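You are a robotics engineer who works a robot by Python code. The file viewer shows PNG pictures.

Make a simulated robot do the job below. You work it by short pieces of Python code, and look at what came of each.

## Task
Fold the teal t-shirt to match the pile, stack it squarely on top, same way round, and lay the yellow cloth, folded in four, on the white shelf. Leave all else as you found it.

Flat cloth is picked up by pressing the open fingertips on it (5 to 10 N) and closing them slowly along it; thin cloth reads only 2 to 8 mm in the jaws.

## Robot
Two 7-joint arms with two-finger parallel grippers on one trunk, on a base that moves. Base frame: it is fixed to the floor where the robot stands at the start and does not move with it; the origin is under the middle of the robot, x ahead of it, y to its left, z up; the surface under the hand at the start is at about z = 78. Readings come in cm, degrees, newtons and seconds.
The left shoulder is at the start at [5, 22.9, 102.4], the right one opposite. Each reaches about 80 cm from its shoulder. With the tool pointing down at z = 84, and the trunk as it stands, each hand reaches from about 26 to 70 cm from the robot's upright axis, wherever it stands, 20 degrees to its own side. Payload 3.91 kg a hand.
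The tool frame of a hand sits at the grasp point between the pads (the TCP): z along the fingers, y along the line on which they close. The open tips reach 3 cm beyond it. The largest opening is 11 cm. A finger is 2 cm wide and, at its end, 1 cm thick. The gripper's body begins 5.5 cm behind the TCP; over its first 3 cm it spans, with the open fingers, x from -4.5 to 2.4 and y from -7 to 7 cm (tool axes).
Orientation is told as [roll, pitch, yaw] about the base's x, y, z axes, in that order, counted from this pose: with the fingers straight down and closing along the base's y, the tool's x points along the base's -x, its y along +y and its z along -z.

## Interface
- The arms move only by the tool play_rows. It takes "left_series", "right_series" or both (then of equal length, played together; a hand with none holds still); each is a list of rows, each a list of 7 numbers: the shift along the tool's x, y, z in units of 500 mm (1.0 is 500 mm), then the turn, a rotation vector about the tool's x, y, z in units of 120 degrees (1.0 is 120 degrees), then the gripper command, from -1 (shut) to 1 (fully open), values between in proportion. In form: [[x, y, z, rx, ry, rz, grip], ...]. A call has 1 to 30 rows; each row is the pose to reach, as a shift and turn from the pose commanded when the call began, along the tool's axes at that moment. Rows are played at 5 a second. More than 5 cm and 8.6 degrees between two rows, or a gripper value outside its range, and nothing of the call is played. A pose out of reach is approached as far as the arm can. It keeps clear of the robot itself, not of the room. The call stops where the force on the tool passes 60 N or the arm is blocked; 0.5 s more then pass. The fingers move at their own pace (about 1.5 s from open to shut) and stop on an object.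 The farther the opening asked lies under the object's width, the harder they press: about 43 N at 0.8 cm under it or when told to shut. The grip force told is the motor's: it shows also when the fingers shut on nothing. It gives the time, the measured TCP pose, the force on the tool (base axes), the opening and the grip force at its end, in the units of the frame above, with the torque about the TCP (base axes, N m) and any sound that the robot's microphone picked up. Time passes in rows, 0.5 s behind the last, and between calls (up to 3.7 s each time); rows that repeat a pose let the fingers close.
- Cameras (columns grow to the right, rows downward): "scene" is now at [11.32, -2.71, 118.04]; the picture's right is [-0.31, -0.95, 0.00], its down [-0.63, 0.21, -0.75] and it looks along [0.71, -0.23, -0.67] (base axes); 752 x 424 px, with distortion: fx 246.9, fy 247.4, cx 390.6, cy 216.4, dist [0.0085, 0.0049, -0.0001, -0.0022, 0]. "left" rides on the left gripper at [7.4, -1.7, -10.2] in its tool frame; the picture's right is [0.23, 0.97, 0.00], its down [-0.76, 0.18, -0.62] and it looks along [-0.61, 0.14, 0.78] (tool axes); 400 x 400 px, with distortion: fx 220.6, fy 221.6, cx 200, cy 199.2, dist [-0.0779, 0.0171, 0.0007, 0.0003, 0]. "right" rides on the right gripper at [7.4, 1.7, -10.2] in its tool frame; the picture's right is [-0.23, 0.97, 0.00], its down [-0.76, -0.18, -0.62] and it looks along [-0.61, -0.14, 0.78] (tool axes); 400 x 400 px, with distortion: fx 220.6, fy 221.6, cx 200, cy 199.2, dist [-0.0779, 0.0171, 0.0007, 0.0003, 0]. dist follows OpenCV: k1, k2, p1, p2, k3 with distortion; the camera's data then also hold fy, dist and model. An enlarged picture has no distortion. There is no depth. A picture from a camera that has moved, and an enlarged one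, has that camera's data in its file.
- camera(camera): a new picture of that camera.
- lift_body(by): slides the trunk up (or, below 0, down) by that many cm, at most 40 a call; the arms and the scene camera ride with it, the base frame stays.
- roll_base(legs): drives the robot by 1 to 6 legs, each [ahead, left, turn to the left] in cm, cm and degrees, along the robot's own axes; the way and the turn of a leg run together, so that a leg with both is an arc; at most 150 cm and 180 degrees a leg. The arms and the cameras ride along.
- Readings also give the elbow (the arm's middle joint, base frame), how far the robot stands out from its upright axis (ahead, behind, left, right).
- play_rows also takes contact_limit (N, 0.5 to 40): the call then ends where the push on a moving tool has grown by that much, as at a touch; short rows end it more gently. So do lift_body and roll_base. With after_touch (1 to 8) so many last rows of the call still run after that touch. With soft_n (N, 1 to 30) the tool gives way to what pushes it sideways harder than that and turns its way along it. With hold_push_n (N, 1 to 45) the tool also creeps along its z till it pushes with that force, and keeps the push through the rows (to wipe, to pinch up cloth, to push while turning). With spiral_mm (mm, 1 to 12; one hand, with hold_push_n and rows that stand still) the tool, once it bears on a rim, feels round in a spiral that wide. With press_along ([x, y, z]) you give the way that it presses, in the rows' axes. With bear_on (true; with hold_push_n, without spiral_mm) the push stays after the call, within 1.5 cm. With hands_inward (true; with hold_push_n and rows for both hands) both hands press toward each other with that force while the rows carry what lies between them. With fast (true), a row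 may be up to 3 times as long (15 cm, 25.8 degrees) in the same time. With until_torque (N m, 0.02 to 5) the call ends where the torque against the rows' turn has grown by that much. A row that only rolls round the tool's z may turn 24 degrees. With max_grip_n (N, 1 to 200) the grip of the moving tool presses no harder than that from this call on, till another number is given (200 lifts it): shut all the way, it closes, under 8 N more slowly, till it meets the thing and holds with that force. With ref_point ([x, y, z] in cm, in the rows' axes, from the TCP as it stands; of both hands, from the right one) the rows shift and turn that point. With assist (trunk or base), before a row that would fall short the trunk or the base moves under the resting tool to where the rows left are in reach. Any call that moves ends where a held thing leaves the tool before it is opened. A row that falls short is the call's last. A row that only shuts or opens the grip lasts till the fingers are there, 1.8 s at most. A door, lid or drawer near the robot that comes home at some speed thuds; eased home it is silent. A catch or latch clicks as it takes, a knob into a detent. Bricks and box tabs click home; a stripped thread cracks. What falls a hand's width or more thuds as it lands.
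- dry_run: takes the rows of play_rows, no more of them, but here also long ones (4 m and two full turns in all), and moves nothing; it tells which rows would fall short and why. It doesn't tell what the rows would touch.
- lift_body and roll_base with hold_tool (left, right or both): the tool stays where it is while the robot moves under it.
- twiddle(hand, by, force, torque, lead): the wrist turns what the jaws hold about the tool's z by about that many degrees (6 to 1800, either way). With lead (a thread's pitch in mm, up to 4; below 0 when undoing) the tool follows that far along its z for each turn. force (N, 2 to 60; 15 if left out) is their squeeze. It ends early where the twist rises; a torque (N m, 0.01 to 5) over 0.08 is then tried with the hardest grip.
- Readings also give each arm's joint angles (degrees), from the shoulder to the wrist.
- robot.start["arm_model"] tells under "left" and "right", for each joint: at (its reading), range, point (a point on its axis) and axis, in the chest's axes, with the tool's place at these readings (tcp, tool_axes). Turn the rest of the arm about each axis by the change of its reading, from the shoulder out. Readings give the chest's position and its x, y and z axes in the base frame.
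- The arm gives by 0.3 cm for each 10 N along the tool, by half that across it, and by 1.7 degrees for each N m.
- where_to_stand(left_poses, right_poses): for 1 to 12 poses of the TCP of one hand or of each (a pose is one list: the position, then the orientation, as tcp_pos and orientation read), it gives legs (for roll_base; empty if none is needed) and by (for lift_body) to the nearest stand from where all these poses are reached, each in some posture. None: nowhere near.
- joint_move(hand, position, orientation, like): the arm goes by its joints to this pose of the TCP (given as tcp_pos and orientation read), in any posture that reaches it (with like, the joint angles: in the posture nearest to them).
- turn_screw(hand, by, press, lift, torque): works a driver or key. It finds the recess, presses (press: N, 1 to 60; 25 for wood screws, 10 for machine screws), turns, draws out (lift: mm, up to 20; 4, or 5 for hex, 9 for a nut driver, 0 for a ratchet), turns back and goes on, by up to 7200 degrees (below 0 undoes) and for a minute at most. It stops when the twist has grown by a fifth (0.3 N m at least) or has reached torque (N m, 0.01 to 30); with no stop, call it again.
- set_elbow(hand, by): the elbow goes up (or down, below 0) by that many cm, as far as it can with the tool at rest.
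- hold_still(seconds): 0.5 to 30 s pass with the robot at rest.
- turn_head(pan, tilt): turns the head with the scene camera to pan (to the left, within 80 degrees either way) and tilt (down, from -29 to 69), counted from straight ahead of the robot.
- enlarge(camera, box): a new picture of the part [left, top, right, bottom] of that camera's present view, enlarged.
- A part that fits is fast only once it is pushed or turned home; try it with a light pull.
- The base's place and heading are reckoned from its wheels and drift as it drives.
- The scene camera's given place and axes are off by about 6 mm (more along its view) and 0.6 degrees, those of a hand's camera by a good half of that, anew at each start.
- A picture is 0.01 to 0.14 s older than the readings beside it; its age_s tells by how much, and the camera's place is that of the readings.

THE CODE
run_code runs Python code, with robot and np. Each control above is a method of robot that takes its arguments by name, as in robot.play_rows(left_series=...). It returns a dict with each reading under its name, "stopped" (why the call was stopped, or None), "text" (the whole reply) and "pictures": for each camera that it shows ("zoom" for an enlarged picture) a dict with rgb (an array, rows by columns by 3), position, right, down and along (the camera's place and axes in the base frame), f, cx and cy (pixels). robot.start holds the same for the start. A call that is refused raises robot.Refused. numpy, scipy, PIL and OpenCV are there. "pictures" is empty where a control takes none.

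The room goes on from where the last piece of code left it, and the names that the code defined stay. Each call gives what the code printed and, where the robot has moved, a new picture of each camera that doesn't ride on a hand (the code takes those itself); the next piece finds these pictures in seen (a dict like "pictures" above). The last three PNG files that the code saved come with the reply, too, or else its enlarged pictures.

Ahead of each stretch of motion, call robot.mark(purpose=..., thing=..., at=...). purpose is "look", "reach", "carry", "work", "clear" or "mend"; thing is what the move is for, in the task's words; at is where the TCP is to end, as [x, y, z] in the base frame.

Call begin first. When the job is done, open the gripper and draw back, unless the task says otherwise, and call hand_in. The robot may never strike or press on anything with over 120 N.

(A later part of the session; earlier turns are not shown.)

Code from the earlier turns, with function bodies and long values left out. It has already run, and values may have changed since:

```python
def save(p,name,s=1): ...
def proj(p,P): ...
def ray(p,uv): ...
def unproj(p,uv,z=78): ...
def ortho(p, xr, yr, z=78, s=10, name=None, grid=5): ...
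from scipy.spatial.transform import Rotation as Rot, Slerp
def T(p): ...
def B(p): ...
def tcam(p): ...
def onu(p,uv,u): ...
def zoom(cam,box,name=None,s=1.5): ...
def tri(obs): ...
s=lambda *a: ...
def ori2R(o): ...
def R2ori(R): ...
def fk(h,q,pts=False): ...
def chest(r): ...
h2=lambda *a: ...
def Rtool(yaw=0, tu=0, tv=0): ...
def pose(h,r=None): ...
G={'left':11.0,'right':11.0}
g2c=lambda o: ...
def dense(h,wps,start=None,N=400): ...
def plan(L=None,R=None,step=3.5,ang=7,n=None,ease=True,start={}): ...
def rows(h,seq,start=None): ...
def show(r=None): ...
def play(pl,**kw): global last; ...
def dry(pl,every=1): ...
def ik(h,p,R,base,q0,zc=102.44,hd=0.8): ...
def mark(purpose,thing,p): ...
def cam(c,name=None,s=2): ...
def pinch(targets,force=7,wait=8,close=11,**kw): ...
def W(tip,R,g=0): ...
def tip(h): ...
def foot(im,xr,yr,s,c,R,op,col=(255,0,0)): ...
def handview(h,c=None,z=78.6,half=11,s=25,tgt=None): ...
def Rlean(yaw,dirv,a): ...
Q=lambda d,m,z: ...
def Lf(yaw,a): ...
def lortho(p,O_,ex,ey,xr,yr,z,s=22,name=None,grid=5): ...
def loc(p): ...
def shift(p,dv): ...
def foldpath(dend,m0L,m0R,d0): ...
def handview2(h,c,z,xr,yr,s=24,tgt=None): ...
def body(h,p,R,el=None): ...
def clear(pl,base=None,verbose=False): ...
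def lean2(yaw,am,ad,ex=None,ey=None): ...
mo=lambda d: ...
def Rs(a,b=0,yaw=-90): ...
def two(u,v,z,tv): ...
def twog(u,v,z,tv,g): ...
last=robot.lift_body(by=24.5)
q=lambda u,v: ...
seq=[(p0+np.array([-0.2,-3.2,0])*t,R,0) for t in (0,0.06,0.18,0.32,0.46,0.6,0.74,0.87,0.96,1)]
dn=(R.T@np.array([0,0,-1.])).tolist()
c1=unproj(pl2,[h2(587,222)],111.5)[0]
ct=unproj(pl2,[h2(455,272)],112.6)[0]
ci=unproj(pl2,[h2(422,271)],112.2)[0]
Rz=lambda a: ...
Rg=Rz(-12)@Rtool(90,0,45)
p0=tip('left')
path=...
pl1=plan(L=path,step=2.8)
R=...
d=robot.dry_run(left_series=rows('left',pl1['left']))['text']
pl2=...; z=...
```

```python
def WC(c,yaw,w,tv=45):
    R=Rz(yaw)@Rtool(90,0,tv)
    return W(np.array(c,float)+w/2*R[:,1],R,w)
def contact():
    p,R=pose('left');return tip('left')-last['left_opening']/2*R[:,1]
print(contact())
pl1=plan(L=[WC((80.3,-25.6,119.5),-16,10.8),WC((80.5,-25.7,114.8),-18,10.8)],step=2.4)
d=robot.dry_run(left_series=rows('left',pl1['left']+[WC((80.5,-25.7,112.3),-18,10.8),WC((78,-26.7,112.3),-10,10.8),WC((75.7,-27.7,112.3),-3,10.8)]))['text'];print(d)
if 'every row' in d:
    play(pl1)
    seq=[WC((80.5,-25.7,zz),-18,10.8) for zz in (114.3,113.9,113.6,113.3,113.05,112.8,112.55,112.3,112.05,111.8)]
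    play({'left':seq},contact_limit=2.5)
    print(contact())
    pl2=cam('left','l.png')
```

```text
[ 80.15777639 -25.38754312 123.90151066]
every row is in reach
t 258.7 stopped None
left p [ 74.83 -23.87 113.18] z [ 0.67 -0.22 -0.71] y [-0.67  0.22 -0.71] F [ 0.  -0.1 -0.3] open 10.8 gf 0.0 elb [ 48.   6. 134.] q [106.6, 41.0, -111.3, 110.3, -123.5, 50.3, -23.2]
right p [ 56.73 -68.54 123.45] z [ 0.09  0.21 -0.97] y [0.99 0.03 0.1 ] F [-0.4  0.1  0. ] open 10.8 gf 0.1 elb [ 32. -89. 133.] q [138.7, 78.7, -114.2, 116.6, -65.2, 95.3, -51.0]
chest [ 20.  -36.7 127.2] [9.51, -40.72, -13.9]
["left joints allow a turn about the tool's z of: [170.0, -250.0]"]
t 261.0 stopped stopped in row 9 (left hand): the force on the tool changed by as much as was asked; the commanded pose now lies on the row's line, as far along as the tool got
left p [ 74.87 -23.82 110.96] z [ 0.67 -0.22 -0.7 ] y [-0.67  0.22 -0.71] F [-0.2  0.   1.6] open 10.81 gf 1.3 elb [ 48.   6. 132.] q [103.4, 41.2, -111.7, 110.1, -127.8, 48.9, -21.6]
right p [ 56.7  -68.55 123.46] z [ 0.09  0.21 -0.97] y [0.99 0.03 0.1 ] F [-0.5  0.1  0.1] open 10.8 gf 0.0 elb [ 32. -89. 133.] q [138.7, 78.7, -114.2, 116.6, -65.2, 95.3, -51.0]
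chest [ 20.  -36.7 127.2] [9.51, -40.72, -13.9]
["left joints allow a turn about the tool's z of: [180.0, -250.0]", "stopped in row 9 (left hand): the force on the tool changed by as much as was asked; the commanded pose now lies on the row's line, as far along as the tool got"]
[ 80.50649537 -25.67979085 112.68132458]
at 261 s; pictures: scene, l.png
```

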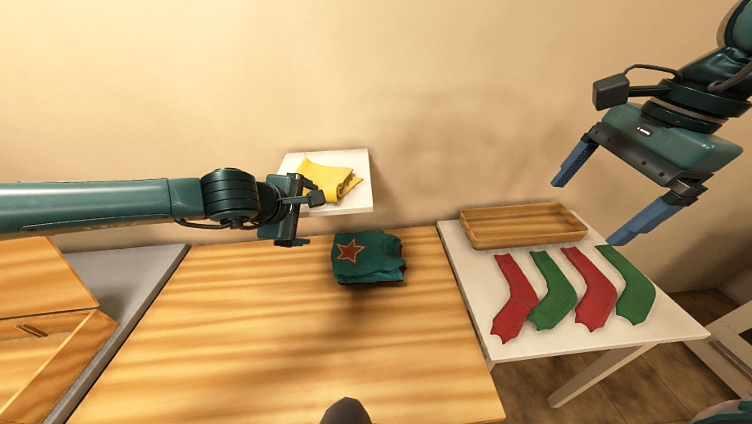

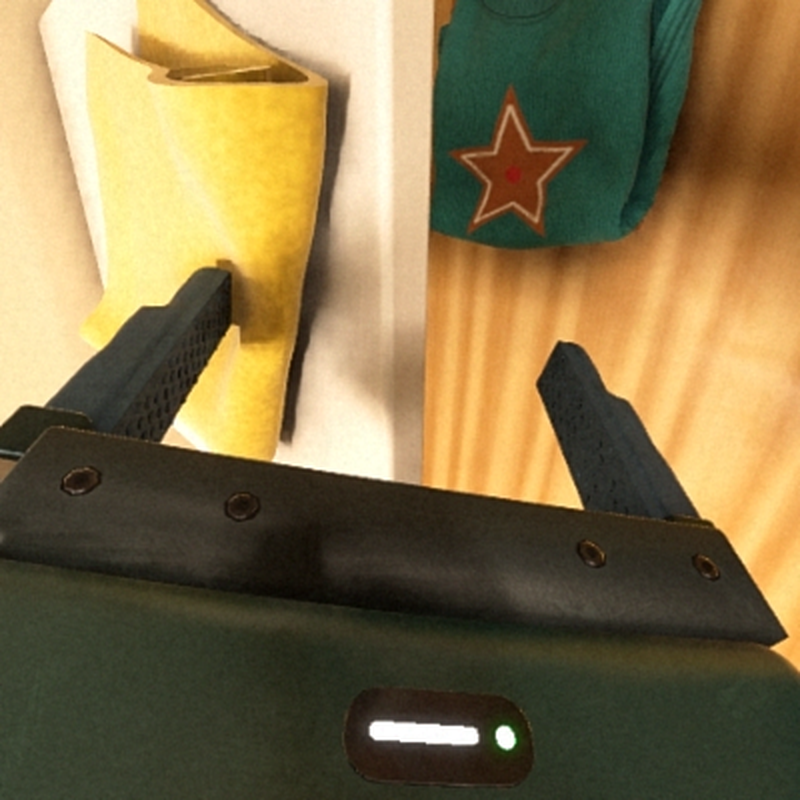

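```python
c0=contact();c1=np.array([75.8,-27.7,c0[2]-0.05]);p0,R=pose('left')
seq=[WC(c0+(c1-c0)*t,-18+14*t,10.8) for t in (0,0.05,0.16,0.3,0.45,0.6,0.75,0.87,0.96,1)]
play({'left':seq},hold_push_n=3.5,press_along=(R.T@np.array([0,0,-1.])).tolist())
print(contact())
pl2=cam('left','l.png')
z=zoom('scene',[270,150,390,235],'z.png')
```

```text
t 263.5 stopped None
left p [ 69.92 -27.27 110.76] z [ 0.71 -0.05 -0.7 ] y [-0.7   0.05 -0.71] F [1.2 0.5 3. ] open 10.85 gf 1.6 elb [ 51.   2. 132.] q [101.5, 32.9, -108.5, 118.7, -134.5, 71.2, 3.0]
right p [ 56.71 -68.53 123.46] z [ 0.09  0.21 -0.97] y [0.99 0.03 0.1 ] F [-0.4  0.1  0. ] open 10.8 gf 0.1 elb [ 32. -89. 133.] q [138.7, 78.7, -114.2, 116.6, -65.2, 95.3, -51.0]
chest [ 20.  -36.7 127.2] [9.51, -40.72, -13.9]
["left joints allow a turn about the tool's z of: [200.0, -210.0]"]
[ 75.85954775 -27.68376027 112.49551597]
at 264 s; pictures: scene, l.png, z.png
```

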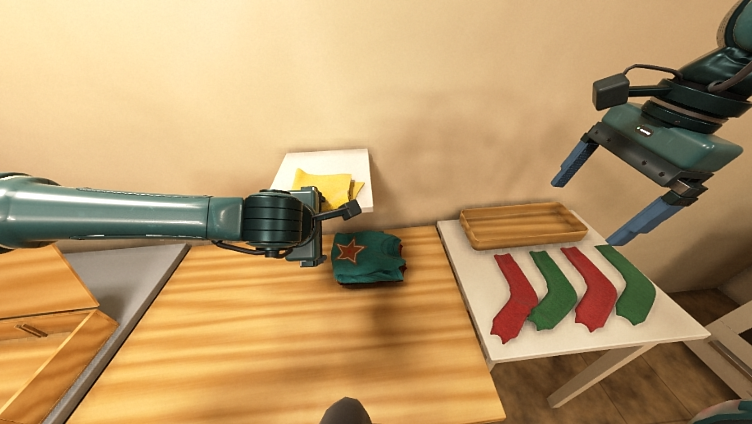

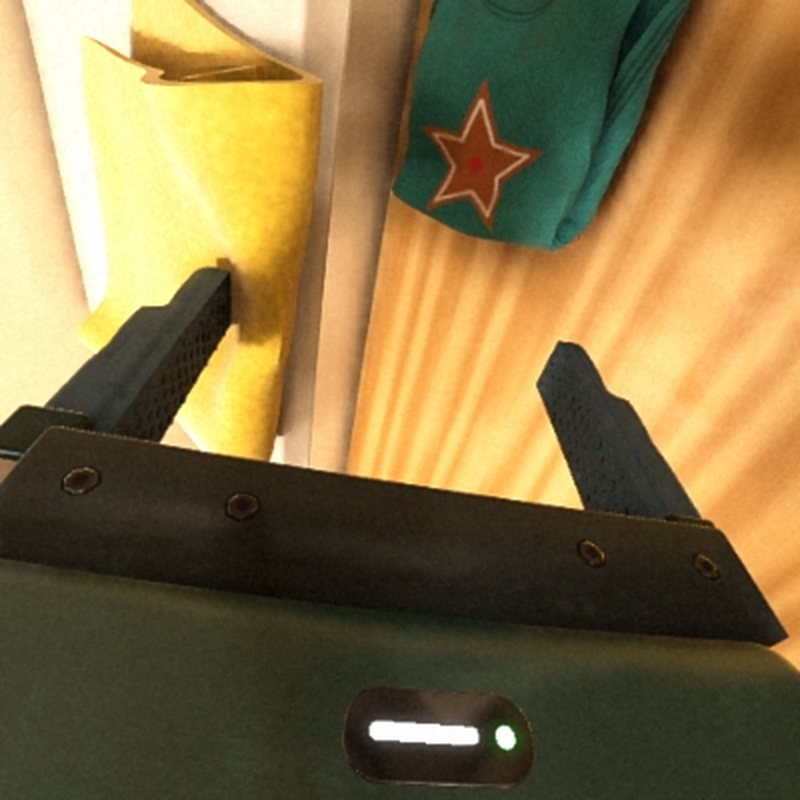

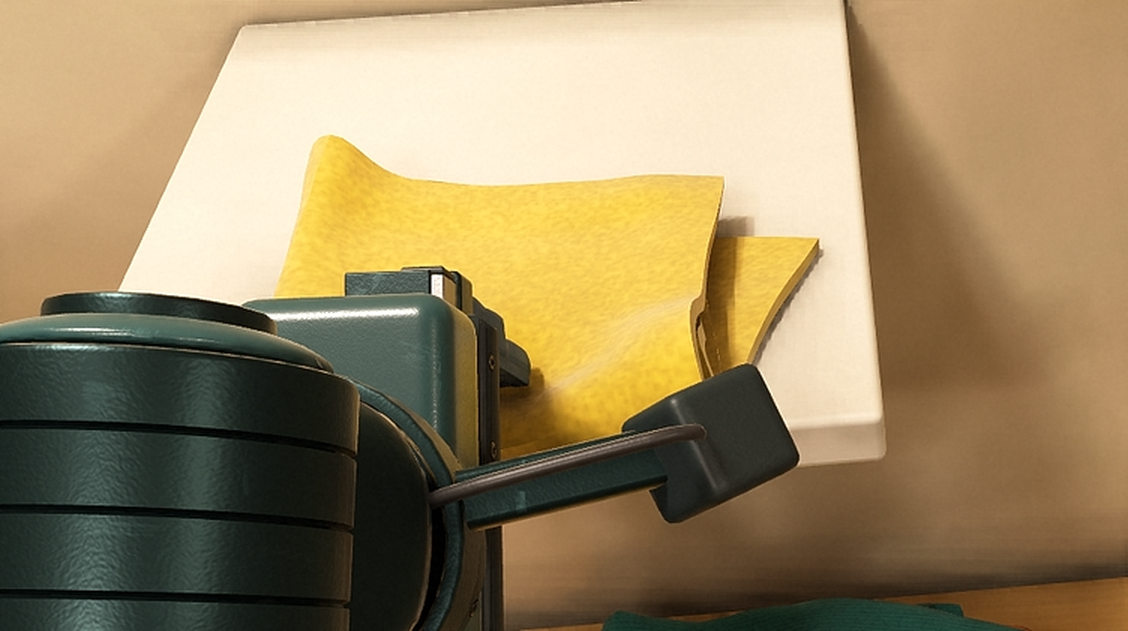

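```python
print('cam',pl2['position'])
print('edge top',unproj(pl2,[h2(333,100),h2(311,420)],111.2).round(1),'edge bottom',unproj(pl2,[h2(420,20),h2(349,460)],109.4).round(1))
for zz in (112,112.6,113.2):print(zz,unproj(pl2,[h2(321,82),h2(294,300),h2(275,450)],zz).round(1).tolist())
# front face from the two edges in this and the earlier view
print(unproj(pl2,[h2(333,100),h2(311,420)],111.6).round(1))
z2=zoom('left',[90,90,210,210],'l2.png')
```

```text
cam [ 63.39950754 -34.19244718 119.19      ]
edge top [[ 73.5 -33.7 111.2]
 [ 73.3 -23.7 111.2]] edge bottom [[ 72.8 -35.8 109.4]
 [ 72.8 -21.  109.4]]
112 [[73.0, -34.1, 112.0], [73.6, -28.5, 112.0], [74.4, -21.7, 112.0]]
112.6 [[72.2, -34.1, 112.6], [72.7, -29.0, 112.6], [73.5, -22.8, 112.6]]
113.2 [[71.4, -34.1, 113.2], [71.9, -29.4, 113.2], [72.6, -23.8, 113.2]]
[[ 73.  -33.7 111.6]
 [ 72.8 -24.2 111.6]]
at 264 s; pictures: l2.png
```

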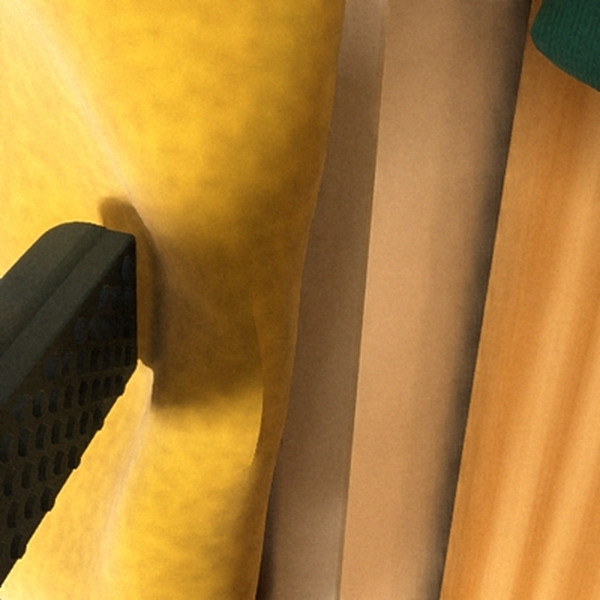

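```python
c0=contact();p0,R=pose('left');y=R[:,1]
seq=[]
for w in (10.2,9.2,8.0,6.8,5.6,4.4,3.2,2.1,1.1,0,0,0):
    we=max(w,0.9)
    seq.append(W(c0+[-0.05,0,0.25]+we/2*y,R,w))
print(robot.dry_run(left_series=rows('left',seq))['text'])
play({'left':seq})
print(contact(),tip('left'))
pl2=cam('left','l.png')
z=zoom('scene',[270,150,390,235],'z.png')
```

```text
every row is in reach
t 266.7 stopped None
left p [ 73.35 -27.58 114.53] z [ 0.71 -0.05 -0.71] y [-0.7   0.05 -0.71] F [-1.2  0.2  3.5] open 0.85 gf 42.6 elb [ 51.   1. 134.] q [104.4, 31.4, -105.2, 111.1, -127.1, 69.2, -4.6]
right p [ 56.69 -68.54 123.47] z [ 0.09  0.21 -0.97] y [0.99 0.03 0.1 ] F [-0.5  0.2  0. ] open 10.8 gf 0.0 elb [ 32. -89. 133.] q [138.7, 78.7, -114.2, 116.6, -65.2, 95.3, -51.0]
chest [ 19.9 -36.7 127.2] [9.51, -40.72, -13.9]
["left joints allow a turn about the tool's z of: [190.0, -220.0]"]
[ 75.76753806 -27.74691521 112.71343249] [ 75.46816737 -27.72755761 112.41238851]
at 267 s; pictures: scene, l.png, z.png
```

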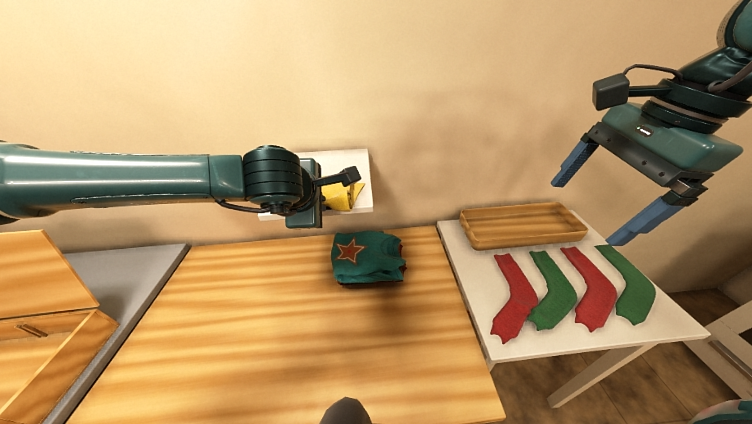

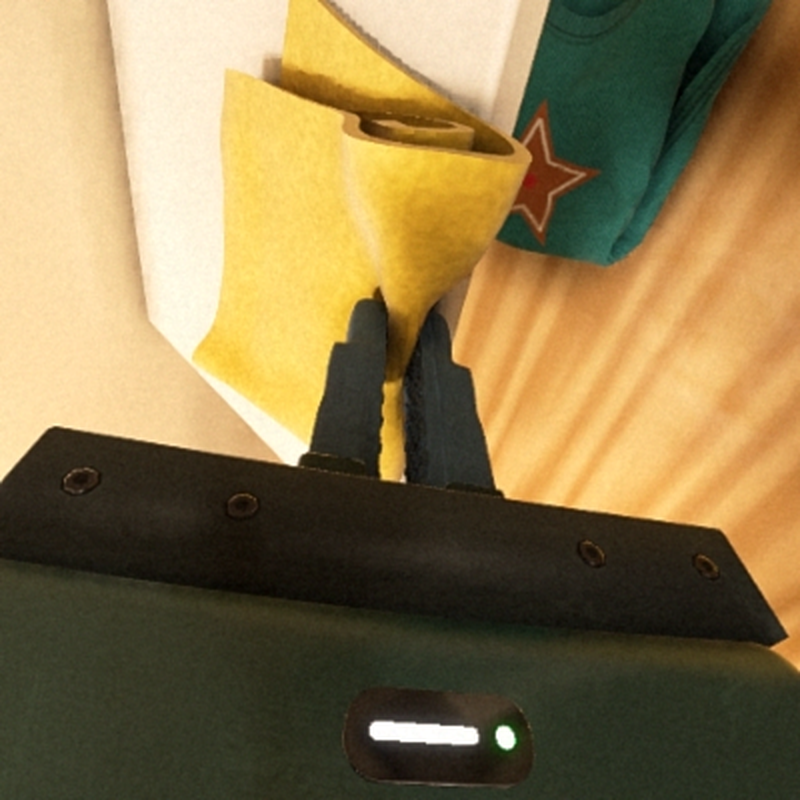

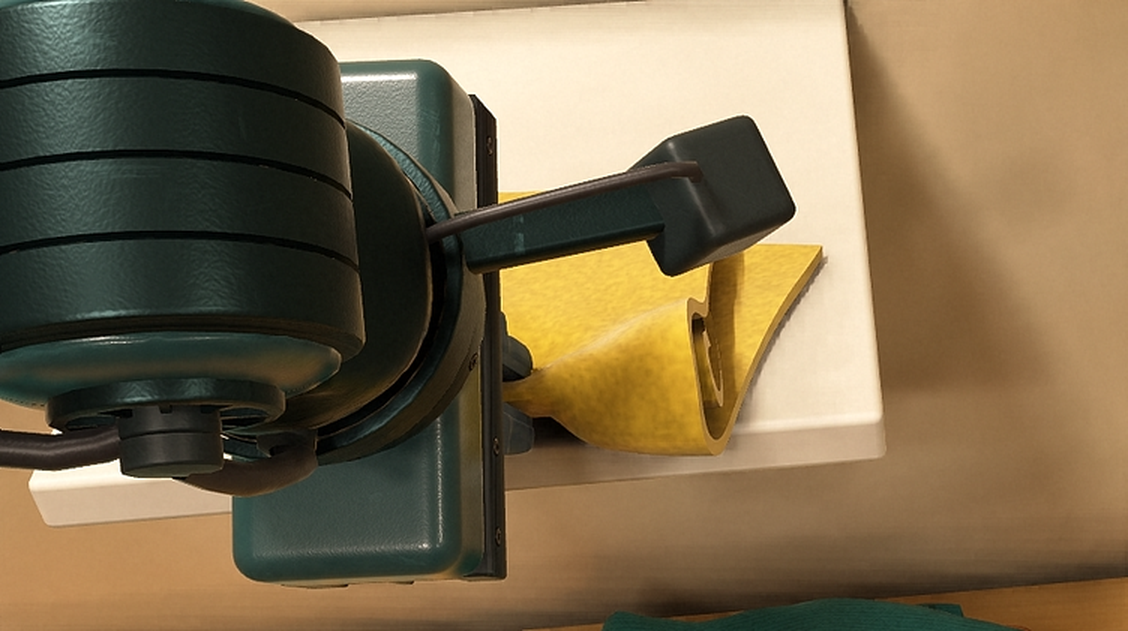

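```python
c=T(last['chest position']);hd=last['robot x, y, heading'][2]+15.3
q0=np.array(last['left_joint angles'])
for P in [(85,-47,117),(85,-40,115.5),(85,-30,114.5),(85,-20.5,112.8)]:
  for tu in (-15,-30,-42):
    out=[]
    for tv in (5,10,15,20,25):
        w=W(P,Rtool(0,tu,tv));qq,e,el,wr=ik('left',w[0],w[1],c[:2],q0,c[2],hd)
        out.append((tv,round(e,1),int(qq[3])))
    print(P,tu,out)
print(Rtool(0,-30,10).round(2))
print([ (j['range']) for j in robot.start['arm_model']['left']['joints']] if 'joints' in robot.start['arm_model']['left'] else robot.start['arm_model']['left'])
```

```text
(85, -47, 117) -15 [(5, np.float64(3.4), 10), (10, np.float64(2.2), 11), (15, np.float64(1.1), 13), (20, np.float64(0.0), 19), (25, np.float64(0.0), 36)]
(85, -47, 117) -30 [(5, np.float64(1.8), 7), (10, np.float64(0.7), 7), (15, np.float64(0.0), 23), (20, np.float64(0.0), 37), (25, np.float64(0.0), 47)]
(85, -47, 117) -42 [(5, np.float64(0.9), 7), (10, np.float64(0.0), 16), (15, np.float64(0.0), 33), (20, np.float64(0.0), 42), (25, np.float64(0.0), 49)]
(85, -40, 115.5) -15 [(5, np.float64(1.3), 7), (10, np.float64(0.1), 10), (15, np.float64(0.0), 34), (20, np.float64(0.0), 45), (25, np.float64(0.0), 54)]
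(85, -40, 115.5) -30 [(5, np.float64(0.2), 9), (10, np.float64(0.0), 32), (15, np.float64(0.0), 43), (20, np.float64(0.0), 52), (25, np.float64(0.0), 59)]
(85, -40, 115.5) -42 [(5, np.float64(0.0), 24), (10, np.float64(0.0), 37), (15, np.float64(0.0), 46), (20, np.float64(0.0), 53), (25, np.float64(0.0), 59)]
(85, -30, 114.5) -15 [(5, np.float64(0.0), 26), (10, np.float64(0.0), 41), (15, np.float64(0.0), 51), (20, np.float64(0.0), 59), (25, np.float64(0.0), 66)]
(85, -30, 114.5) -30 [(5, np.float64(0.0), 33), (10, np.float64(0.0), 45), (15, np.float64(0.0), 53), (20, np.float64(0.0), 60), (25, np.float64(0.0), 67)]
(85, -30, 114.5) -42 [(5, np.float64(0.0), 35), (10, np.float64(0.0), 44), (15, np.float64(3.1), 55), (20, np.float64(2.6), 61), (25, np.float64(2.0), 66)]
(85, -20.5, 112.8) -15 [(5, np.float64(0.0), 36), (10, np.float64(0.0), 48), (15, np.float64(0.0), 57), (20, np.float64(0.0), 64), (25, np.float64(0.0), 71)]
(85, -20.5, 112.8) -30 [(5, np.float64(0.0), 35), (10, np.float64(0.0), 46), (15, np.float64(0.0), 54), (20, np.float64(0.0), 61), (25, np.float64(0.0), 68)]
(85, -20.5, 112.8) -42 [(5, np.float64(4.0), 4), (10, np.float64(4.1), 4), (15, np.float64(4.2), 46), (20, np.float64(3.7), 55), (25, np.float64(3.1), 62)]
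[[-0.98  0.09  0.15]
 [ 0.    0.87 -0.5 ]
 [-0.17 -0.49 -0.85]]
{'at': [105.69, 16.65, -84.89, 80.32, -76.85, 101.42, -114.35], 'range': [[-66.0, 170.0], [-23.0, 147.0], [-147.0, 147.0], [2.0, 144.0], [-164.0, 164.0], [-115.0, 115.0], [-172.0, 172.0]], 'point': [[5.0, 16.46, 0.0], [5.0, 22.9, 0.0], [13.58, 25.57, 2.41], [34.09, 29.88, 8.36], [39.69, 22.19, 10.78], [47.9, 3.99, 14.94], [47.94, 3.97, 9.44]], 'axis': [[0.0, -1.0, 0.0], [-0.2705, 0.0, 0.9627], [-0.9223, -0.2866, -0.2592], [0.294, -0.0853, -0.952], [-0.4023, 0.8924, -0.2042], [0.9112, 0.412, 0.0055], [-0.0076, 0.0035, 1.0]], 'slides': [False, False, False, False, False, False, False], 'tcp': [48.04, 3.92, -4.06], 'tool_axes': [[-1.0, 0.0004, -0.0076], [0.0004, 1.0, -0.0035], [0.0076, -0.0035, -1.0]]}
at 267 s; pictures: none, as the robot has not moved
```

```python
path=[W((75.6,-28.3,115.5),Rtool(84,0,44),0),W((78,-31.5,122.5),Rtool(62,-4,36),0),W((82,-38,126),Rtool(30,-12,29),0),W((84.6,-44.5,124.5),Rtool(8,-19,26),0),W((85,-46.5,119),Rtool(0,-22,23),0)]
pl1=plan(L=path,step=2.6);clear(pl1)
d=robot.dry_run(left_series=rows('left',pl1['left']))['text'];print(len(pl1['left']),d)
sw=[W((85,-43,117.0),Rtool(0,-24,19),0),W((85,-38,115.8),Rtool(0,-26,13),0),W((85,-30,114.4),Rtool(0,-30,6),0),W((85,-21.8,113.0),Rtool(0,-33,3),0)]
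pl3=plan(L=path+sw,step=4.5,ang=8);clear(pl3);print(len(pl3['left']))
print(robot.dry_run(left_series=rows('left',[path[1],path[2],path[3],path[4]]+sw))['text'])
```

```text
left ikerr 0.0 {} q [ 100.   -7.  -87.   38.  -84.   68. -140.] el [ 54. -19. 133.]
17 every row is in reach
left ikerr 0.0 {'shelf': (5.6, 18)} q [  91.   17.  -77.   30.  -69.   87. -168.] el [ 54.  -6. 128.]
20
every row is in reach
at 267 s; pictures: scene
```

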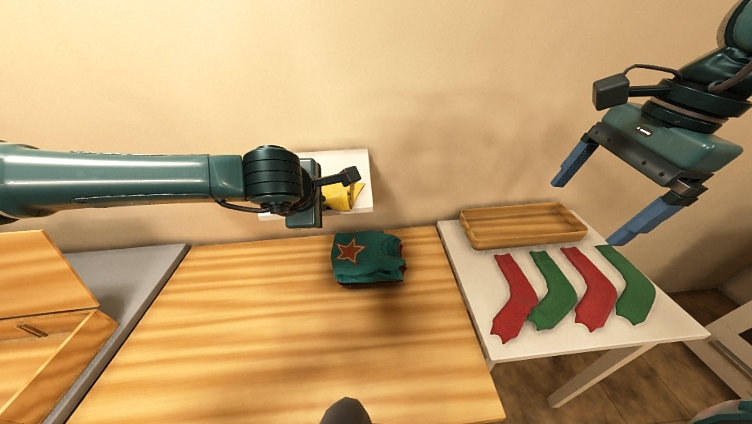

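```python
mark('mend','yellow cloth',sw[-1][0])
play(pl1)
z=zoom('scene',[300,90,460,230],'z.png')
pl2=cam('left','l.png')
```

```text
t 270.6 stopped None
left p [ 83.97 -45.4  121.26] z [ 0.36 -0.37 -0.86] y [ 0.15  0.93 -0.34] F [ 0.1 -0.4 -0.9] open 0.78 gf 39.3 elb [ 54. -19. 133.] q [100.4, -7.6, -87.7, 37.1, -83.1, 67.7, -140.7]
right p [ 56.74 -68.55 123.45] z [ 0.09  0.21 -0.97] y [0.99 0.03 0.1 ] F [-0.2  0.3  0.3] open 10.8 gf 0.1 elb [ 32. -89. 133.] q [138.7, 78.7, -114.1, 116.6, -65.2, 95.4, -51.0]
chest [ 20.  -36.7 127.2] [9.51, -40.72, -13.9]
["left joints allow a turn about the tool's z of: [30.0, -310.0]"]
at 271 s; pictures: scene, z.png, l.png
```

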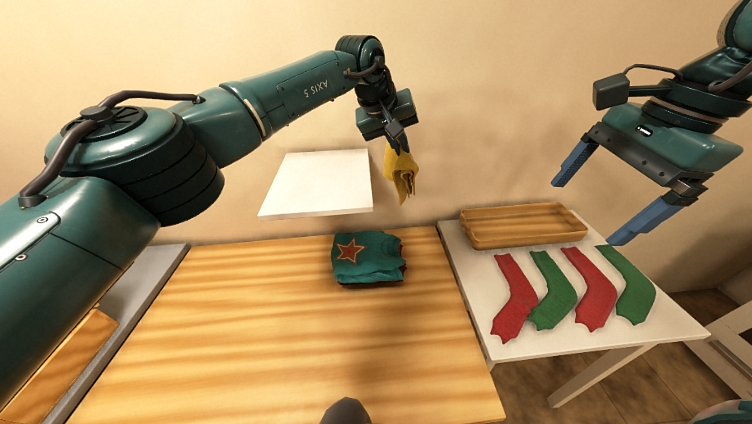

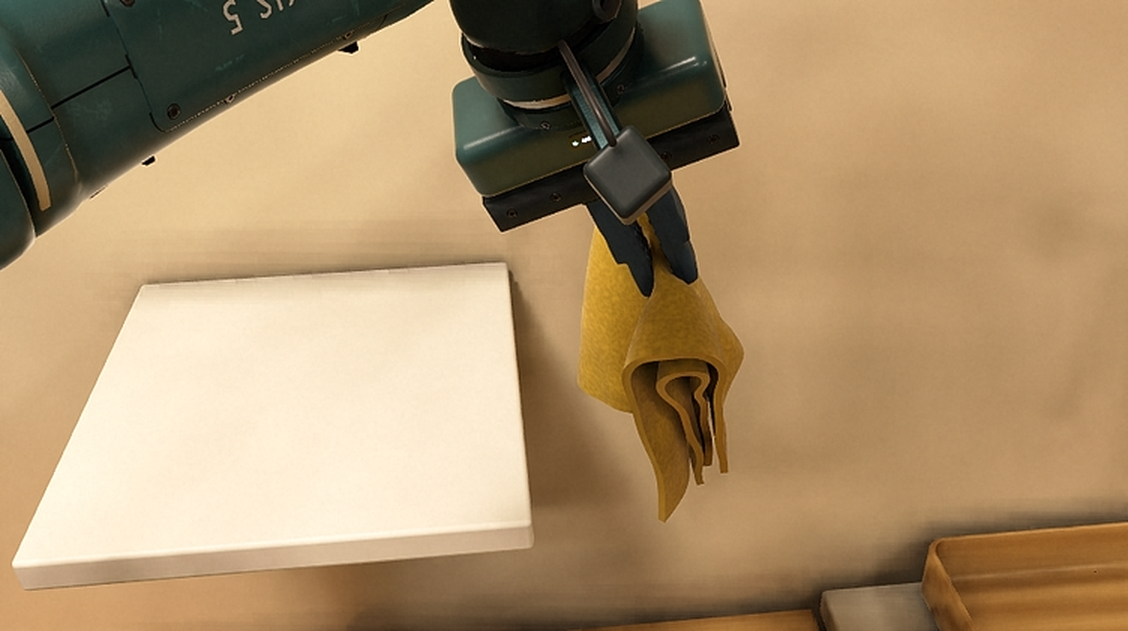

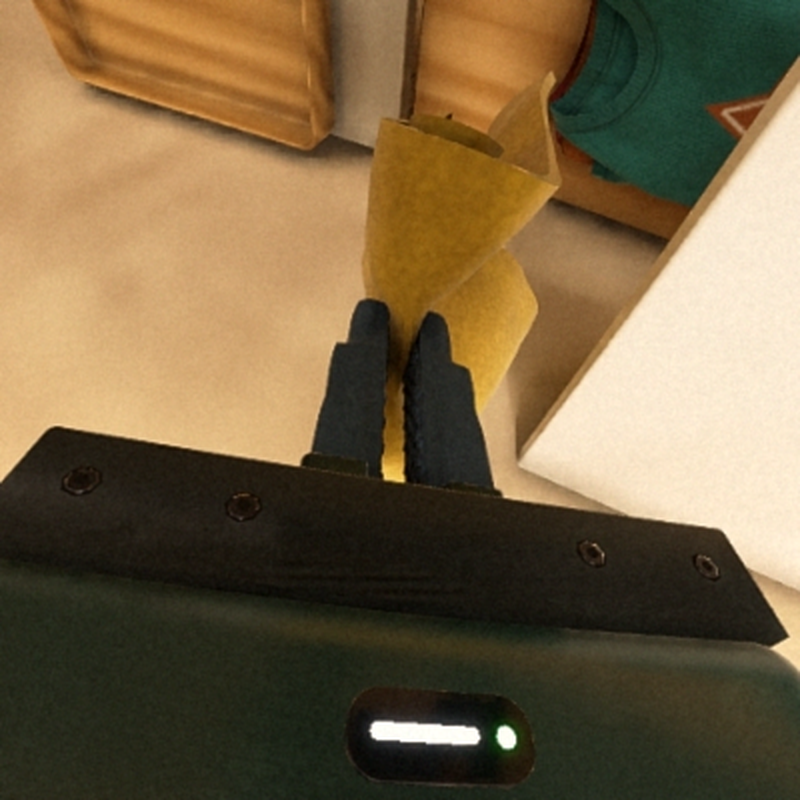

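```python
print('tip',tip('left'))
print('c1',tri([(z,s(663,520)),(pl2,h2(552,72))]))
print('fold a',tri([(z,s(722,366)),(pl2,h2(382,118))]),'fold b',tri([(z,s(623,374)),(pl2,h2(558,185))]))
print('far low',tri([(z,s(580,385)),(pl2,h2(537,305))]))
z2=zoom('scene',[370,140,430,210],'z.png')
z3=zoom('left',[170,20,300,150],'l2.png')
```

```text
tip [ 85.03231206 -46.52537301 118.69023627]
c1 (array([ 81.69, -46.13, 104.12]), [0.32, 0.32])
fold a (array([ 80.31, -49.06, 114.78]), [0.16, 0.16]) fold b (array([ 80.88, -43.7 , 114.29]), [0.28, 0.28])
far low (array([ 92.45, -42.43, 106.99]), [0.35, 0.35])
at 271 s; pictures: z.png, l2.png
```

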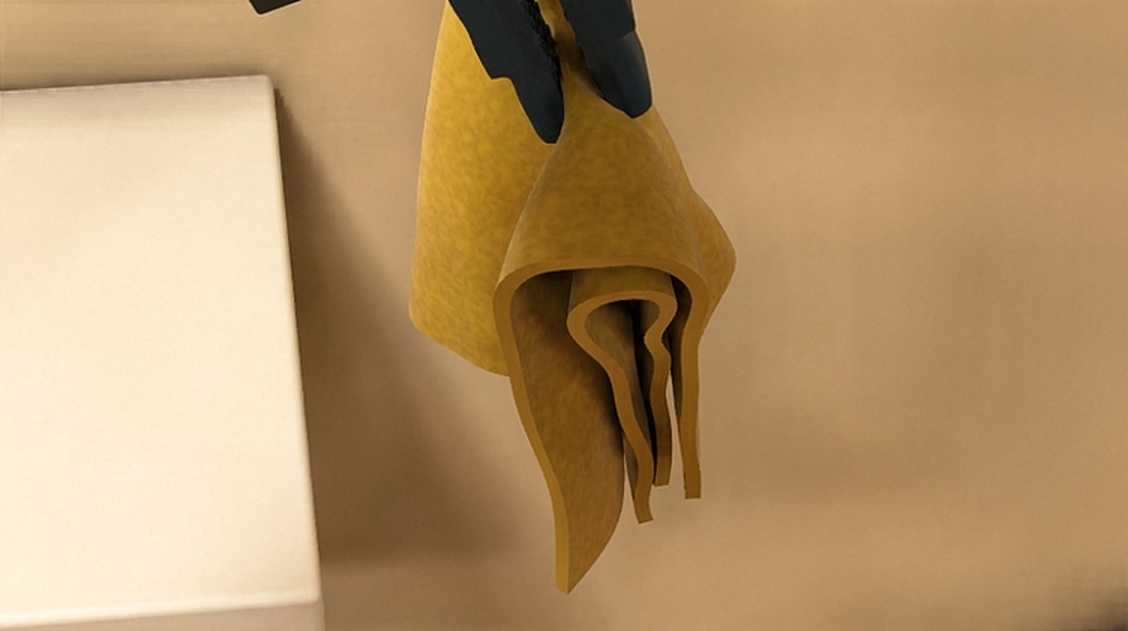

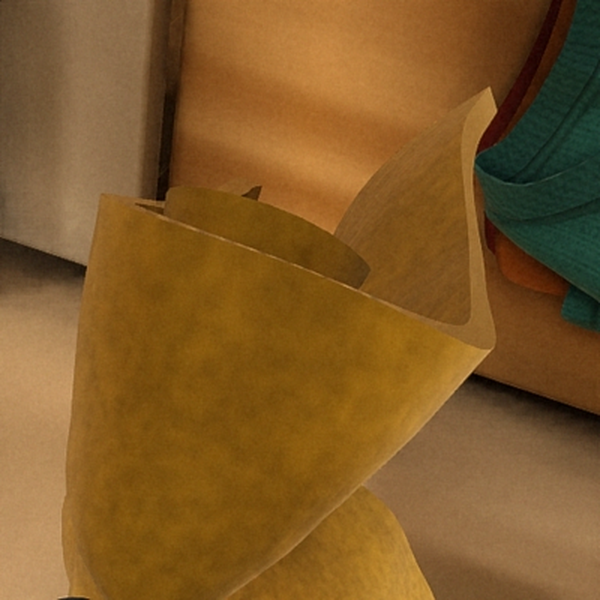

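```python
sw=[W((85,-43,117.3),Rtool(0,-25,18),0),W((85.2,-38,116.2),Rtool(1,-28,12),0),W((85.4,-30,114.8),Rtool(2,-32,6),0),W((85.4,-21.8,113.3),Rtool(2,-34,4),0)]
pl1=plan(L=sw,step=1.6);clear(pl1)
d=robot.dry_run(left_series=rows('left',pl1['left']))['text'];print(len(pl1['left']),d)
if 'every row' in d:
    play(pl1)
    z=zoom('scene',[270,130,390,225],'z.png')
    pl2=cam('left','l.png')
```

```text
left ikerr 0.0 {'shelf': (5.7, 17)} q [  91.   17.  -78.   30.  -68.   87. -167.] el [ 54.  -6. 128.]
19 every row is in reach
t 275.6 stopped None
left p [ 85.2  -20.08 115.87] z [ 0.06 -0.55 -0.83] y [ 0.    0.83 -0.56] F [ 0.4 -0.9 -0.5] open 0.78 gf 39.4 elb [ 55.  -6. 128.] q [91.1, 16.7, -77.2, 29.3, -68.6, 87.1, -167.3]
right p [ 56.72 -68.55 123.45] z [ 0.09  0.21 -0.97] y [0.99 0.03 0.1 ] F [-0.1  0.4  0.4] open 10.8 gf 0.0 elb [ 32. -89. 132.] q [138.7, 78.7, -114.1, 116.6, -65.2, 95.4, -51.0]
chest [ 20.  -36.7 127.2] [9.51, -40.72, -13.9]
["left joints allow a turn about the tool's z of: [0.0, -340.0]"]
at 276 s; pictures: scene, z.png, l.png
```

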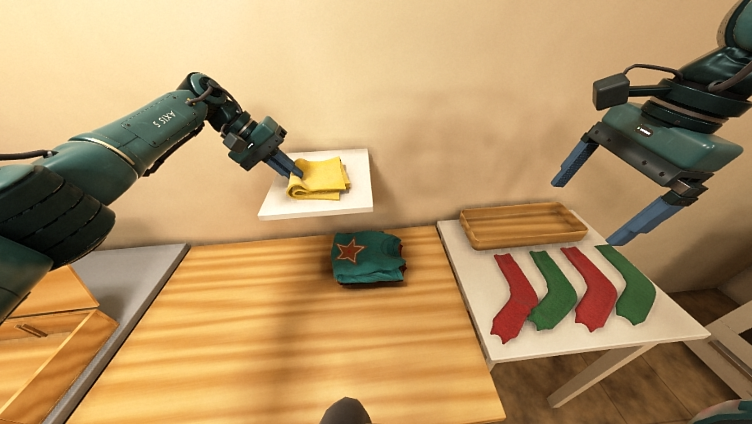

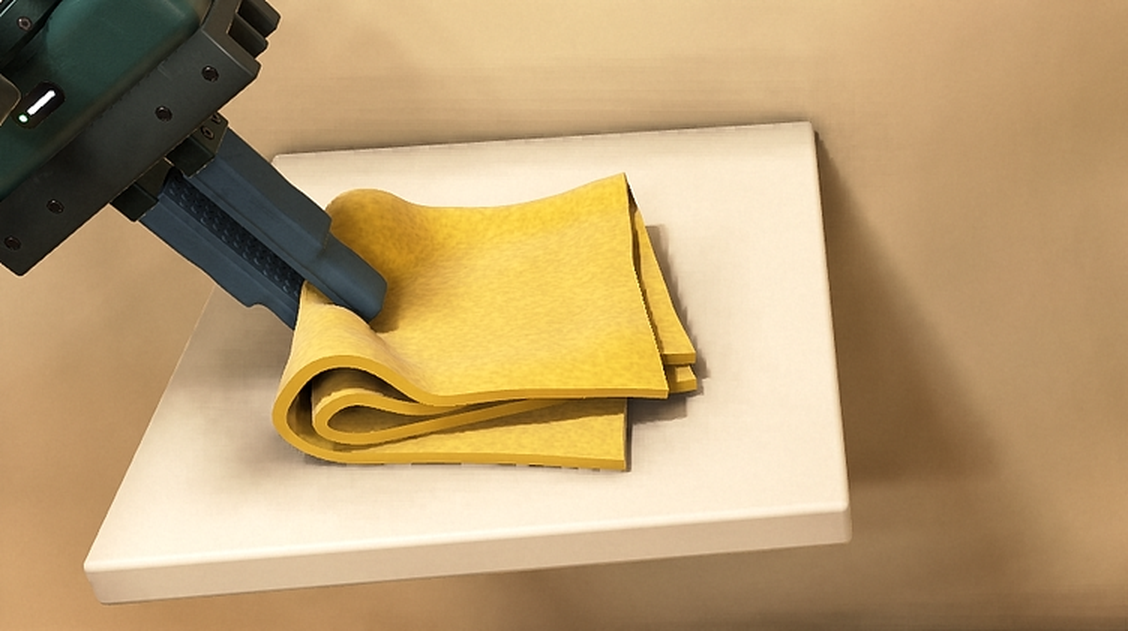

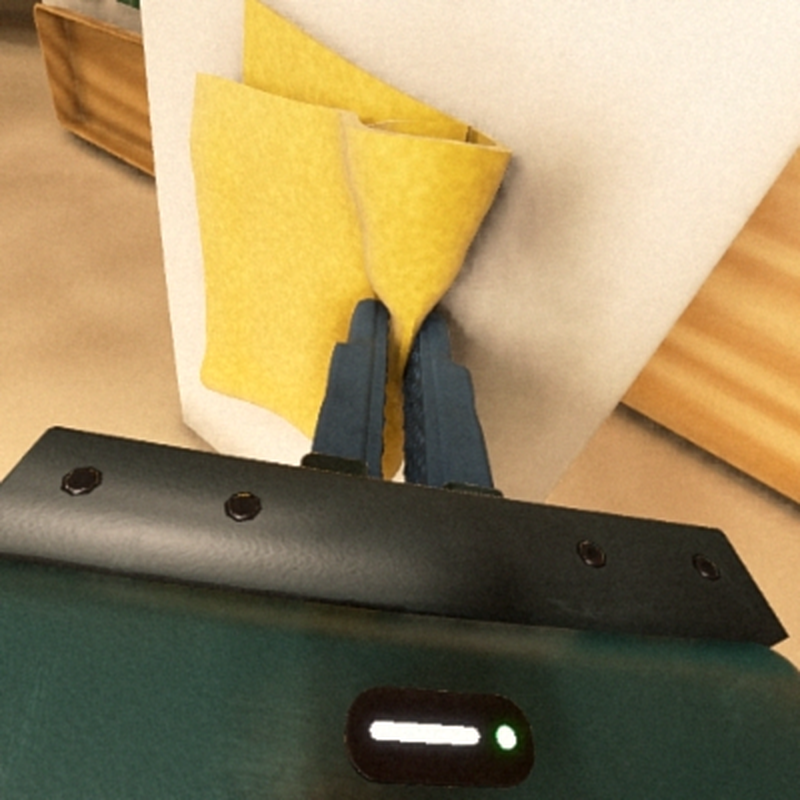

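```python
print('L4',tri([(z,s(667,392)),(pl2,h2(197,73))]))
print('L1',tri([(z,s(626,462)),(pl2,h2(245,-5))]))
print('scene L1',unproj(z,[s(626,462)],110.4).round(1),'L2',unproj(z,[s(696,380)],110.8).round(1),'L3',unproj(z,[s(695,354)],111.4).round(1),'L4',unproj(z,[s(667,392)],112).round(1))
print('hand L1',unproj(pl2,[h2(245,-5)],111.5).round(1),'L4',unproj(pl2,[h2(197,73)],113.3).round(1),'far',unproj(pl2,[h2(202,382)],114.5).round(1),'fold',unproj(pl2,[h2(512,152)],113).round(1))
z2=zoom('scene',[315,170,365,210],'z.png')
o=ortho(pl2,(72,100),(-40,-12),z=112.5,s=25,name='o.png',grid=2)
```

```text
L4 (array([ 80.02, -33.22, 111.96]), [0.6, 0.6])
L1 (array([ 77.32, -31.85, 110.96]), [0.53, 0.53])
scene L1 [[ 77.3 -31.5 110.4]] L2 [[ 81.5 -33.8 110.8]] L3 [[ 82.2 -33.9 111.4]] L4 [[ 79. -33. 112.]]
hand L1 [[ 77.6 -31.9 111.5]] L4 [[ 80.1 -32.2 113.3]] far [[ 93.5 -31.5 114.5]] fold [[ 79.1 -20.2 113. ]]
at 276 s; pictures: z.png, o.png
```

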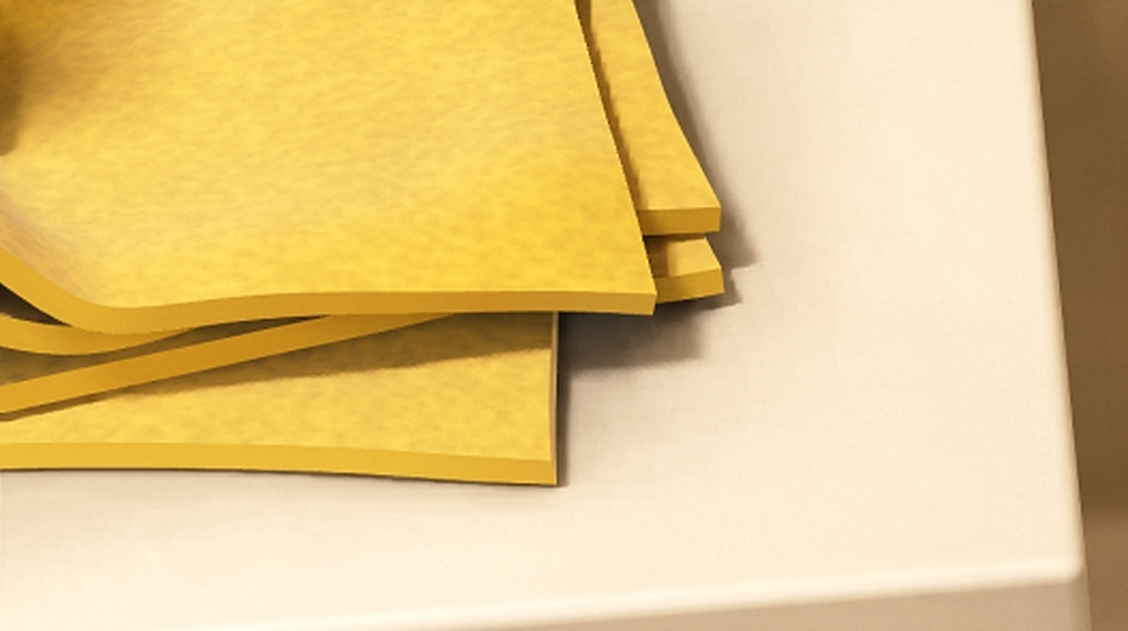

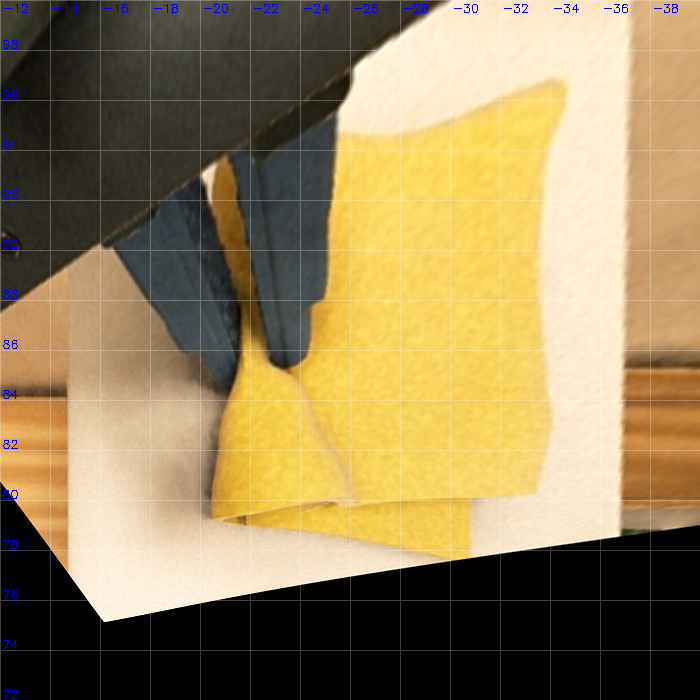

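```python
p0=tip('left');R=pose('left')[1];print(p0)
pre=[W(p0+[0,0,0.0],R,1.1),W(p0+[0,0.05,0.15],R,1.7),W(p0+[0,0.15,0.35],R,2.3),W(p0+[0,0.3,0.55],R,2.9),W(p0+[0,0.7,0.8],R,3.3)]
path=[W(p0+[-0.1,2.0,1.9],Rtool(4,-33,6),3.4),W(p0+[-0.8,3.4,4.8],Rtool(8,-28,9),3.6),W((78,-19.5,124),Rtool(25,-10,16),6)]
g=G['left'];G['left']=3.3
pl1=plan(L=path,step=2.0,start={'left':pre[-1][:2]});G['left']=g
pl1['left']=pre+pl1['left'];clear(pl1)
d=robot.dry_run(left_series=rows('left',pl1['left']))['text'];print(len(pl1['left']),d)
if 'every row' in d:
    mark('clear','yellow cloth',path[-1][0])
    play(pl1)
    z=zoom('scene',[255,135,385,225],'z.png')
    pl2=cam('left','l.png')
    o=ortho(pl2,(72,100),(-40,-12),z=112.5,s=25,name='o.png',grid=2)
```

```text
[ 85.36659225 -21.74500375 113.38002284]
left ikerr 0.0 {'shelf': (5.9, 0)} q [ 108.   33.  -85.   75.  -82.   89. -114.] el [ 50.   2. 135.]
15 every row is in reach
t 279.0 stopped None
left p [ 77.15 -18.97 126.82] z [ 0.28 -0.18 -0.94] y [-0.36  0.89 -0.27] F [ 0.  -0.1 -0.5] open 5.89 gf 0.1 elb [ 50.   2. 136.] q [108.9, 33.7, -87.6, 75.5, -80.8, 87.4, -114.1]
right p [ 56.72 -68.54 123.46] z [ 0.09  0.21 -0.97] y [0.99 0.03 0.1 ] F [-0.4  0.3  0.3] open 10.8 gf 0.0 elb [ 32. -89. 132.] q [138.7, 78.6, -114.1, 116.6, -65.2, 95.4, -51.0]
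chest [ 20.  -36.8 127.1] [9.51, -40.72, -13.9]
["left joints allow a turn about the tool's z of: [50.0, -290.0]"]
at 279 s; pictures: scene, z.png, l.png, o.png
```

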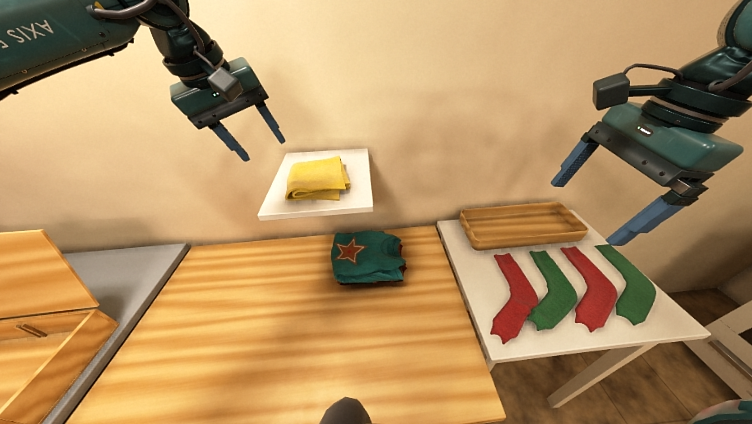

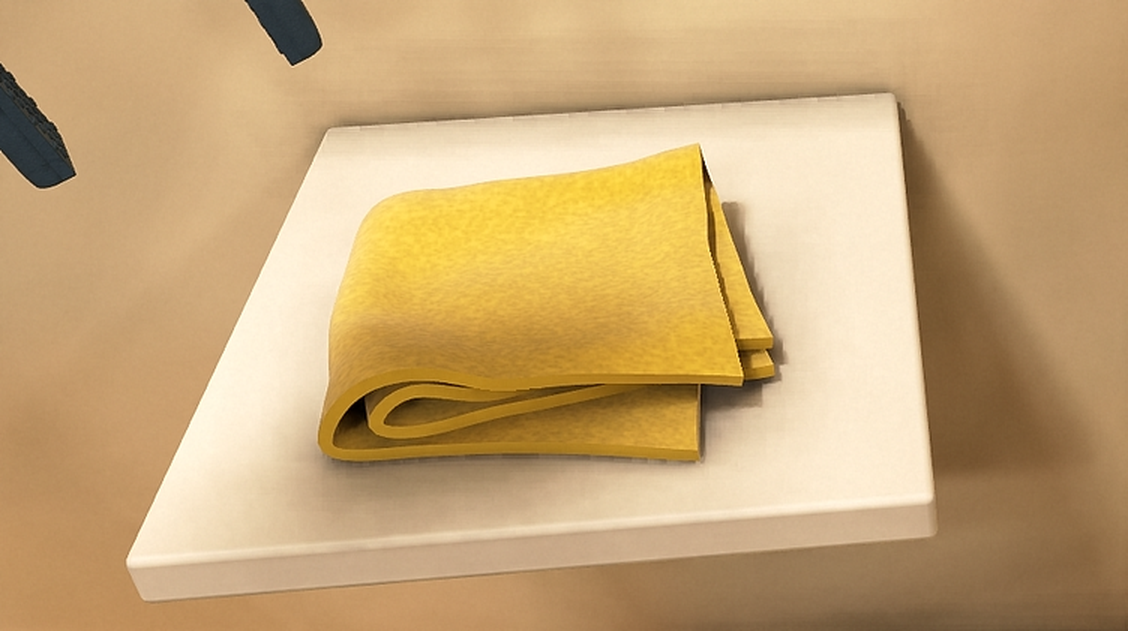

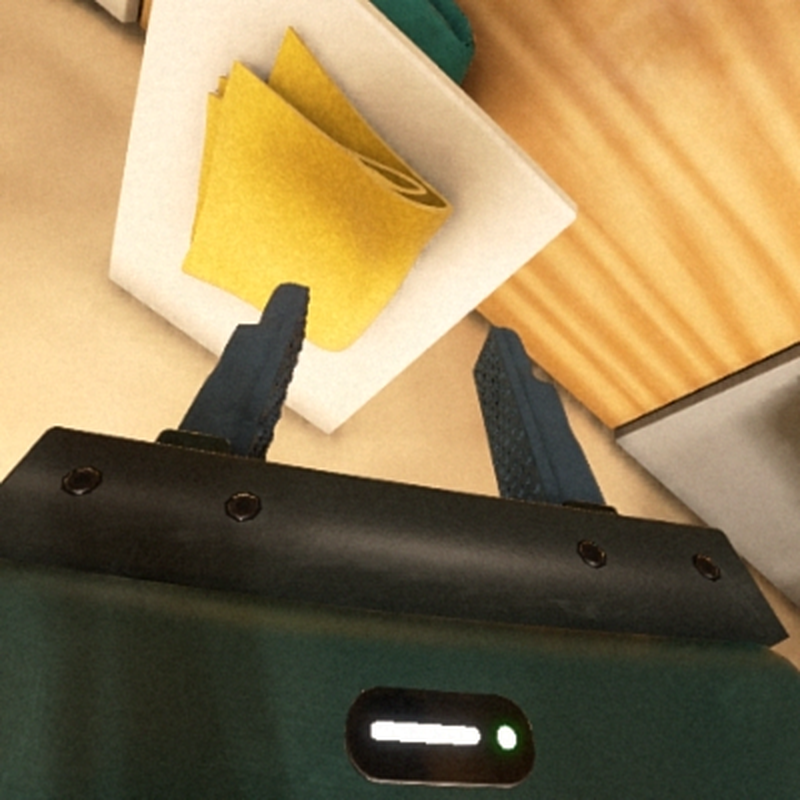

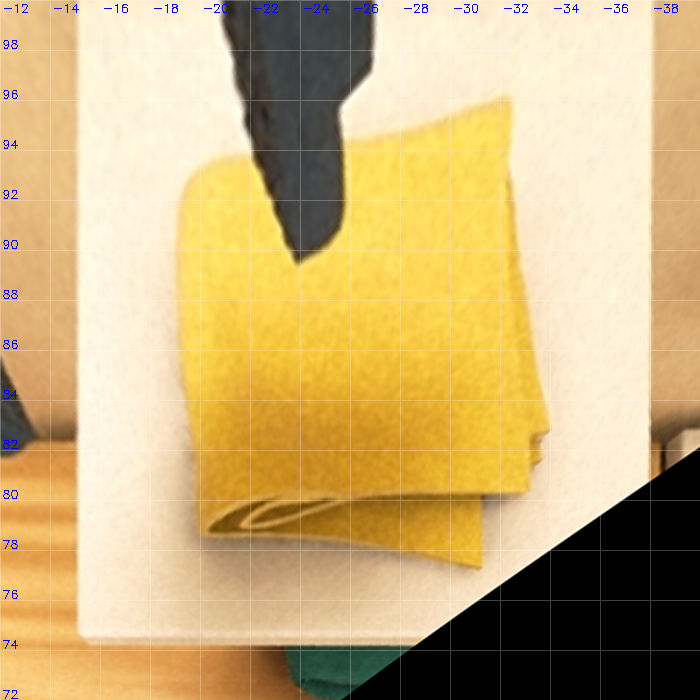

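```python
path=[W((69,-15.5,125),Rtool(25,-5,12),9),W((59,-10,124.5),Rtool(22,0,6),11)]
pl1=plan(L=path,step=3.2);clear(pl1)
d=robot.dry_run(left_series=rows('left',pl1['left']))['text'];print(len(pl1['left']),d)
if 'every row' in d:
    mark('clear','yellow cloth',path[-1][0])
    play(pl1)
ps=cam('scene','s.png')
z=zoom('scene',[315,218,425,300],'z.png')
o=ortho(z,(66,104),(-56,-16),z=84,s=20,name='o.png',grid=5)
```

```text
left ikerr 0.0 {} q [ 118.   59.  -87.  111.  -71.  106. -104.] el [ 39.  12. 136.]
9 every row is in reach
t 281.2 stopped None
left p [ 58.64  -9.98 127.48] z [ 0.1  -0.   -0.99] y [-0.37  0.93 -0.04] F [-0.1  0.2 -0.5] open 10.85 gf 0.0 elb [ 39.  12. 135.] q [117.4, 58.9, -85.8, 111.3, -70.8, 106.4, -103.8]
right p [ 56.72 -68.53 123.46] z [ 0.09  0.21 -0.97] y [0.99 0.03 0.1 ] F [-0.2  0.5  0.3] open 10.8 gf 0.1 elb [ 32. -89. 132.] q [138.7, 78.6, -114.1, 116.6, -65.2, 95.4, -51.0]
chest [ 20.  -36.7 127.1] [9.51, -40.72, -13.9]
["left joints allow a turn about the tool's z of: [70.0, -280.0]"]
at 281 s; pictures: scene, s.png, z.png, o.png
```

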